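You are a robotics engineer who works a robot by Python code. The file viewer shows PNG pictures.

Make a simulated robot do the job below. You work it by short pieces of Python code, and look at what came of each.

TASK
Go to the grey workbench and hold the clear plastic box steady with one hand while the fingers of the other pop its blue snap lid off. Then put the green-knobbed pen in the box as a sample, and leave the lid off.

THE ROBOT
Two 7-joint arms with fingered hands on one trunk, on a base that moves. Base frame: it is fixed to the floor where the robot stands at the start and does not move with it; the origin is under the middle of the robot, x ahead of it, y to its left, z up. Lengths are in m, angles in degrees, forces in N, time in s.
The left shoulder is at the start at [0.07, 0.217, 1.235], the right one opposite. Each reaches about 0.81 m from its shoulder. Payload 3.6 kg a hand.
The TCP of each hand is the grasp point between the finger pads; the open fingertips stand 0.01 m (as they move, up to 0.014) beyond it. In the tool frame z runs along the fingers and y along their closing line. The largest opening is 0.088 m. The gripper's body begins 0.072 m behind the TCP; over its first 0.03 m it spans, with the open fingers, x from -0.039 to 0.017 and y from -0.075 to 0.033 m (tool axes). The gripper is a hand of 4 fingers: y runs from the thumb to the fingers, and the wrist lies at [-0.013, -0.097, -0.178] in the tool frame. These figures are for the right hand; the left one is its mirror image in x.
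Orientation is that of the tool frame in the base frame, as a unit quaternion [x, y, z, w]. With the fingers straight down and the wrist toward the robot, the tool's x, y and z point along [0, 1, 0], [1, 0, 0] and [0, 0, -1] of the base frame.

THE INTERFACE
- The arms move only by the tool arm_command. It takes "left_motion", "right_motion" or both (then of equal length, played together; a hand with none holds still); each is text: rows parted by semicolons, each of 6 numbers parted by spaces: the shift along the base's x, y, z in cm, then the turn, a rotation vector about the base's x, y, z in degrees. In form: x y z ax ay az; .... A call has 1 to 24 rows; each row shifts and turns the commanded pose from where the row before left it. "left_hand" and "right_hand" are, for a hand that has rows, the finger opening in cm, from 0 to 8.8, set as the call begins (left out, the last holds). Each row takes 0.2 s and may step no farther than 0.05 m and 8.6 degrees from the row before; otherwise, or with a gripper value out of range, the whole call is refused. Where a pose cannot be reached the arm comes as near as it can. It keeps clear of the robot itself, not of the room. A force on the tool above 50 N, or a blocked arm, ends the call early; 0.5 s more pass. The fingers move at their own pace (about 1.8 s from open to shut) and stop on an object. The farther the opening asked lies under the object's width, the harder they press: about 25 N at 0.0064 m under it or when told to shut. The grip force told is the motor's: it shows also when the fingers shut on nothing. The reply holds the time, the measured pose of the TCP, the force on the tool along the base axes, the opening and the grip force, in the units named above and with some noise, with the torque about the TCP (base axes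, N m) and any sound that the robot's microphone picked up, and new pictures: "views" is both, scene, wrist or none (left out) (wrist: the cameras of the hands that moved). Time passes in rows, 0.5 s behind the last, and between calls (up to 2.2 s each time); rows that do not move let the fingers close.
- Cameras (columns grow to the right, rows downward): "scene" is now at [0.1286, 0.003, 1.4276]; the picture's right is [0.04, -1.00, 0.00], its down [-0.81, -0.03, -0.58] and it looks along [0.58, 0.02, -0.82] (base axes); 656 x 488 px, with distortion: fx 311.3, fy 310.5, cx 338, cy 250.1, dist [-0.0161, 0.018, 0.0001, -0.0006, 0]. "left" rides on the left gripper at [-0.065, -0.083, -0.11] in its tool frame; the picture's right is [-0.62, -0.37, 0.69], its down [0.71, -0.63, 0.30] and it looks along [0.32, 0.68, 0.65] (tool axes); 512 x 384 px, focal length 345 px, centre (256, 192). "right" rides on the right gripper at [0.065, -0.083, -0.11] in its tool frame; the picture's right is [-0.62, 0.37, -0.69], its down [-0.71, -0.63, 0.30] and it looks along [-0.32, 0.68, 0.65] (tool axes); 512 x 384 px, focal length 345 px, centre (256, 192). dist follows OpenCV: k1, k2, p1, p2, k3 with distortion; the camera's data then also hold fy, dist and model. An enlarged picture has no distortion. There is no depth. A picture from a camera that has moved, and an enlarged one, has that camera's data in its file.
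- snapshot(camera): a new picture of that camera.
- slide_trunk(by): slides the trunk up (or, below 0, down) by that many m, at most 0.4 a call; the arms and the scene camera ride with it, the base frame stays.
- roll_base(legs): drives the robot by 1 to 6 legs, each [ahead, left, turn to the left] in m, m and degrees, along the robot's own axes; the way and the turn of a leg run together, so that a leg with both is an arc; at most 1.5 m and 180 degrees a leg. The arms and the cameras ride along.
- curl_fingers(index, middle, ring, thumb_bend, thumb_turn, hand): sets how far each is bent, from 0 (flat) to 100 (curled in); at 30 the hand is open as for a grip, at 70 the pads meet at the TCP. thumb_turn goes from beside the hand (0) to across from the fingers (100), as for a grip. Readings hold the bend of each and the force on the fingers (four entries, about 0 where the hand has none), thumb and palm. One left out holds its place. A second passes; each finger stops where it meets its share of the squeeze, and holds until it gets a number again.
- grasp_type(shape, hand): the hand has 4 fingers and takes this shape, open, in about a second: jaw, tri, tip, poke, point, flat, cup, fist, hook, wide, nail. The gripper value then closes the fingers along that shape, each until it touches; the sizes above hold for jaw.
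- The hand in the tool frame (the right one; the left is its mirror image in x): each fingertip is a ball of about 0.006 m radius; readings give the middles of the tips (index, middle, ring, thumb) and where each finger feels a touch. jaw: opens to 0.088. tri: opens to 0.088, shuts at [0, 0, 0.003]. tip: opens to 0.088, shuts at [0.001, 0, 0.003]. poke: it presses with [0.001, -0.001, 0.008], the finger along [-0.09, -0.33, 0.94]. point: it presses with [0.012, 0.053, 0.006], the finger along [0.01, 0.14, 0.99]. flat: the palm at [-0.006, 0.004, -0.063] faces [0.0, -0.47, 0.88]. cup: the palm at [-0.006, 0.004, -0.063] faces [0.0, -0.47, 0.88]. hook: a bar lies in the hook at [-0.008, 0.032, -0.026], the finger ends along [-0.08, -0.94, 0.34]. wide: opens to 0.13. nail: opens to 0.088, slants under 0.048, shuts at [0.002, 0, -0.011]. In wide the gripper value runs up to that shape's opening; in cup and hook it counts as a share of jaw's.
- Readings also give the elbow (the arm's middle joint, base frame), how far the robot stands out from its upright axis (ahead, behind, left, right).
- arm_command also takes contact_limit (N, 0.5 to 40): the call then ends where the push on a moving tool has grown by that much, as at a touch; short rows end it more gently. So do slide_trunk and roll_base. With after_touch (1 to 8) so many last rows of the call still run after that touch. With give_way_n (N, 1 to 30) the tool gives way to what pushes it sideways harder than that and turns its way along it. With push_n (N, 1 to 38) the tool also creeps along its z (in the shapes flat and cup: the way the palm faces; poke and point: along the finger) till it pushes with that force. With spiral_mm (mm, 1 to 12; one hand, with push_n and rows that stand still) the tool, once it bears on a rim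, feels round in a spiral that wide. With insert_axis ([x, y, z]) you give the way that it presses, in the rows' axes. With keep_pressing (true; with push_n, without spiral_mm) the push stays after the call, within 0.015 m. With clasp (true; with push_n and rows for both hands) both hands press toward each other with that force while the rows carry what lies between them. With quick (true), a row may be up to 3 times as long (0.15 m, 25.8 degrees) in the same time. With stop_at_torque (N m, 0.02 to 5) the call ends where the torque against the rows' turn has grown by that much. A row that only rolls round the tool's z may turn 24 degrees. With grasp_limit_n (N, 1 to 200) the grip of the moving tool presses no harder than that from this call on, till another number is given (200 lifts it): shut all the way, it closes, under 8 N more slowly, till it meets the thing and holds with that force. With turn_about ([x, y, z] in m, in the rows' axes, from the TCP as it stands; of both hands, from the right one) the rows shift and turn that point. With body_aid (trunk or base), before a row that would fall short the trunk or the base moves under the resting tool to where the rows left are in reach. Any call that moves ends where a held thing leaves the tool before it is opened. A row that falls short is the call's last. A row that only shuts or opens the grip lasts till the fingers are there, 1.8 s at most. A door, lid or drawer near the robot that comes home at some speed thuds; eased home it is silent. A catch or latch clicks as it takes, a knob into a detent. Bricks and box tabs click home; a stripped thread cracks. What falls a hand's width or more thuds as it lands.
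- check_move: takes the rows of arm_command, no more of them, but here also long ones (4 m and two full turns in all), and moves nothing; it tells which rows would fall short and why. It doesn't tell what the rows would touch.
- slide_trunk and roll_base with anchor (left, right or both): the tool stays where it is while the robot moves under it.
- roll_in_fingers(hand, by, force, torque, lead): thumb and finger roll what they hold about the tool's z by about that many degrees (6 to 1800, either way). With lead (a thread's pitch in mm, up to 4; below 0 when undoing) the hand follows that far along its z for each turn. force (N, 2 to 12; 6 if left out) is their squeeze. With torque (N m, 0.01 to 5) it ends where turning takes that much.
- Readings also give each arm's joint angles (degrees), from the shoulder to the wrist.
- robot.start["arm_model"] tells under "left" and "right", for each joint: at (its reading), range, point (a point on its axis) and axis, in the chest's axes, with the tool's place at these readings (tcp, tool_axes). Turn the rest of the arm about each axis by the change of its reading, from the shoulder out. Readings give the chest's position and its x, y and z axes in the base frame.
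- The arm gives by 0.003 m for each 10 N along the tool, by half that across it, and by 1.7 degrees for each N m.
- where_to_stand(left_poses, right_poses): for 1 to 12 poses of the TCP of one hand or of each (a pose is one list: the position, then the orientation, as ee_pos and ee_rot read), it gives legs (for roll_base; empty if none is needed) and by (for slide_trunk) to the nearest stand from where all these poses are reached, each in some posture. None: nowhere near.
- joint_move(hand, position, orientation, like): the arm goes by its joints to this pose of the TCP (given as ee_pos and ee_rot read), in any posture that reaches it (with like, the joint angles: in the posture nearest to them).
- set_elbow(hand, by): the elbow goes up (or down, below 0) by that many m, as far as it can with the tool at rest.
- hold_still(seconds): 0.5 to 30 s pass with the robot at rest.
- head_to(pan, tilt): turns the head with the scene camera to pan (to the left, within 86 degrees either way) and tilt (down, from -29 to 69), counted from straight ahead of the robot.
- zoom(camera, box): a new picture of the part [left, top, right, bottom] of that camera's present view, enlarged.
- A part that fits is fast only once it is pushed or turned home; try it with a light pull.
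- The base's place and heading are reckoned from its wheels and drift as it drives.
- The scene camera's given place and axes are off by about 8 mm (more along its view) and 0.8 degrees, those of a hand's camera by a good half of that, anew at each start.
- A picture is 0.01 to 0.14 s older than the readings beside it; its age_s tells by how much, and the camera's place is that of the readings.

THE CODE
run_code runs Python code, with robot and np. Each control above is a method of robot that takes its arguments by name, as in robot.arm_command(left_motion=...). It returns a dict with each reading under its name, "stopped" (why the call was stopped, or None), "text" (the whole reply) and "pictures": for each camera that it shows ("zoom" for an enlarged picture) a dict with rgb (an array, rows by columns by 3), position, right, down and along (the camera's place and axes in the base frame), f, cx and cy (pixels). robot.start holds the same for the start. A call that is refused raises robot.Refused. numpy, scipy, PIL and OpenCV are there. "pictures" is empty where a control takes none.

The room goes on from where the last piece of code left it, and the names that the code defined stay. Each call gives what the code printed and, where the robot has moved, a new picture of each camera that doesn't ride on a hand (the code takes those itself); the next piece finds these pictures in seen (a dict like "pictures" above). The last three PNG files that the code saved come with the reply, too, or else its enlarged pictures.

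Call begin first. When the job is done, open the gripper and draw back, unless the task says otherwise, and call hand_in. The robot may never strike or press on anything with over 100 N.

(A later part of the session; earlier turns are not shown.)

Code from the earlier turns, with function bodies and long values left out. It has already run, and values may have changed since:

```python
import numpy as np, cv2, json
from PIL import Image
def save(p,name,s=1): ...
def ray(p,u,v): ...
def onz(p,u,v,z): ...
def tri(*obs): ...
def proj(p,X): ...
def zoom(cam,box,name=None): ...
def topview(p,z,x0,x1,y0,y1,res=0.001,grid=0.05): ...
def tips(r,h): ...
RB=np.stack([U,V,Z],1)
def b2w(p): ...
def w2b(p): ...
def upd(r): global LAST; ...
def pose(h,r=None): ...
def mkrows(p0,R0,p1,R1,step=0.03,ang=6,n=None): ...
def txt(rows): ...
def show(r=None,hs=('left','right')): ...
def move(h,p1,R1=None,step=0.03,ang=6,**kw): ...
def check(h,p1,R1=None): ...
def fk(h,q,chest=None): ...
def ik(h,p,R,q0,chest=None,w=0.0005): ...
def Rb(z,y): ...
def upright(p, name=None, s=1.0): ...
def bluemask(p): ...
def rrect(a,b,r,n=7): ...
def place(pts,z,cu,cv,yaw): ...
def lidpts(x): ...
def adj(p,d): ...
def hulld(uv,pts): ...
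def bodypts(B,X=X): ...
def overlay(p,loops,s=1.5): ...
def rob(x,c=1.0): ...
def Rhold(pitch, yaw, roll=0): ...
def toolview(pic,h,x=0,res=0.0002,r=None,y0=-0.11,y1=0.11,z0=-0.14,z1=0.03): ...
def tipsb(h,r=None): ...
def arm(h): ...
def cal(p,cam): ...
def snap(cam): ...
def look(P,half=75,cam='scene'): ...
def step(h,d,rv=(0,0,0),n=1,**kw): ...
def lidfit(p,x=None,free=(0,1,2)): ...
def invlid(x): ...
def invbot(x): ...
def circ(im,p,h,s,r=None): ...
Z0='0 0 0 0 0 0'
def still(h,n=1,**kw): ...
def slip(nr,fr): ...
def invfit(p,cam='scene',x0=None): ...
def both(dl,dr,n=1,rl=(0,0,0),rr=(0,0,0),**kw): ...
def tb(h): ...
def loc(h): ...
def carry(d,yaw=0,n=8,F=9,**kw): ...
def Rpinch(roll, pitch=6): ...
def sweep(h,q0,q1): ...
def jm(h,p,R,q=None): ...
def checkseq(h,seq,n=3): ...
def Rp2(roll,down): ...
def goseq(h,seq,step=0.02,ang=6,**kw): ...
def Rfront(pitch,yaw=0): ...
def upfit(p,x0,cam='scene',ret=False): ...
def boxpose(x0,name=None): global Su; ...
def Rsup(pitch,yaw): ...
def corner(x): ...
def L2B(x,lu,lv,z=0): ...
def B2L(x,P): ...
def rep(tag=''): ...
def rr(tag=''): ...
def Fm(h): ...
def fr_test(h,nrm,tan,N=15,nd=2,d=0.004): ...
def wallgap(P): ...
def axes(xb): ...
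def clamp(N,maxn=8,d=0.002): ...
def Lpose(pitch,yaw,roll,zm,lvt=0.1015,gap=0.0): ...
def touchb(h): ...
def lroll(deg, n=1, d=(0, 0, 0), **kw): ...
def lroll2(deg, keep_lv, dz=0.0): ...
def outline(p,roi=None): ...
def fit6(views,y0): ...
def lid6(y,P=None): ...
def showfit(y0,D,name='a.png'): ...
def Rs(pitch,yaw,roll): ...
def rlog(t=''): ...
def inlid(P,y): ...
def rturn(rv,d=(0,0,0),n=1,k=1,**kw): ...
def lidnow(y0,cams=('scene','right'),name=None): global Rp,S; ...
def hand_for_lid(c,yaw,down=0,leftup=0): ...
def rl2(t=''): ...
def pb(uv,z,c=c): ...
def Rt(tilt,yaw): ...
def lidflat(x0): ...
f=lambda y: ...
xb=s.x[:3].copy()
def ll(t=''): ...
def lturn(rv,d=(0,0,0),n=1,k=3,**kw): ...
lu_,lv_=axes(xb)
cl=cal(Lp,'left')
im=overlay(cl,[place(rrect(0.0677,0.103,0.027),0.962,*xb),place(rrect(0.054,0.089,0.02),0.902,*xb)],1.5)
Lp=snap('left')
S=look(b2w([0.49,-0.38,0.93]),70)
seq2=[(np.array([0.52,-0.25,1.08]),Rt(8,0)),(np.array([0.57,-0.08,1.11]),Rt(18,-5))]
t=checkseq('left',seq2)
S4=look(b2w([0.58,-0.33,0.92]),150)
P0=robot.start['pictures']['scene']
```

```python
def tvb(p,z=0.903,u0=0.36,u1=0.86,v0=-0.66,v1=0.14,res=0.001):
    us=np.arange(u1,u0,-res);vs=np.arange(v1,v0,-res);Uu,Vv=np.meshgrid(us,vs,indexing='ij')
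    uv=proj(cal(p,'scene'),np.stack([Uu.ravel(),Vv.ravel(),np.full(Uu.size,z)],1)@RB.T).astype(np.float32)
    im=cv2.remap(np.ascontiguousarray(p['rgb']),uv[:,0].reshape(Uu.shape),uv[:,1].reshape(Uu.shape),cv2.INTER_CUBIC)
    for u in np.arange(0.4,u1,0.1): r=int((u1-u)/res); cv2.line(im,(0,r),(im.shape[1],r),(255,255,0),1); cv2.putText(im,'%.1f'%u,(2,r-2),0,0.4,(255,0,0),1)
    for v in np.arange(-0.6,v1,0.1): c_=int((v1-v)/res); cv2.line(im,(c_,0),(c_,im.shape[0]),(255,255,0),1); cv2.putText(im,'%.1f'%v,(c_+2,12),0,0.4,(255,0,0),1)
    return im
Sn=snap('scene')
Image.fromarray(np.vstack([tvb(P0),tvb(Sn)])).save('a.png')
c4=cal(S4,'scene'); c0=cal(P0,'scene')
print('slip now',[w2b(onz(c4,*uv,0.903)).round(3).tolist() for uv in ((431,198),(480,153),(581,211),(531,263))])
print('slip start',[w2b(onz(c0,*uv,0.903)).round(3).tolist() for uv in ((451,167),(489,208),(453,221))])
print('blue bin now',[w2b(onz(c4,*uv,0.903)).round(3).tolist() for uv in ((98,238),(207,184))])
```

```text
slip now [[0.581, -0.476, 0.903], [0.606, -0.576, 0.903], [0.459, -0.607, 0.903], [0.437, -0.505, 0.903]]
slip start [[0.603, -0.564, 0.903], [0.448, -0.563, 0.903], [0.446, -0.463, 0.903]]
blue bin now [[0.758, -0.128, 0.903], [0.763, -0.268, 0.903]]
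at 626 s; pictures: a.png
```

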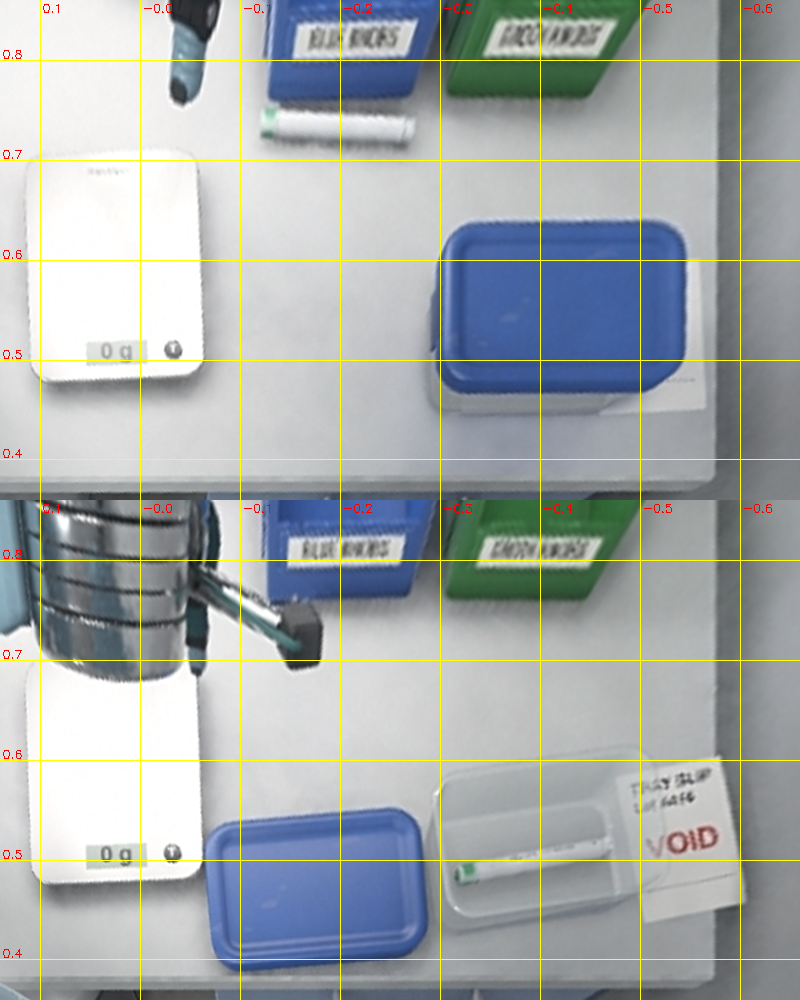

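Request:
hand_in()

```text
Handed in.
```

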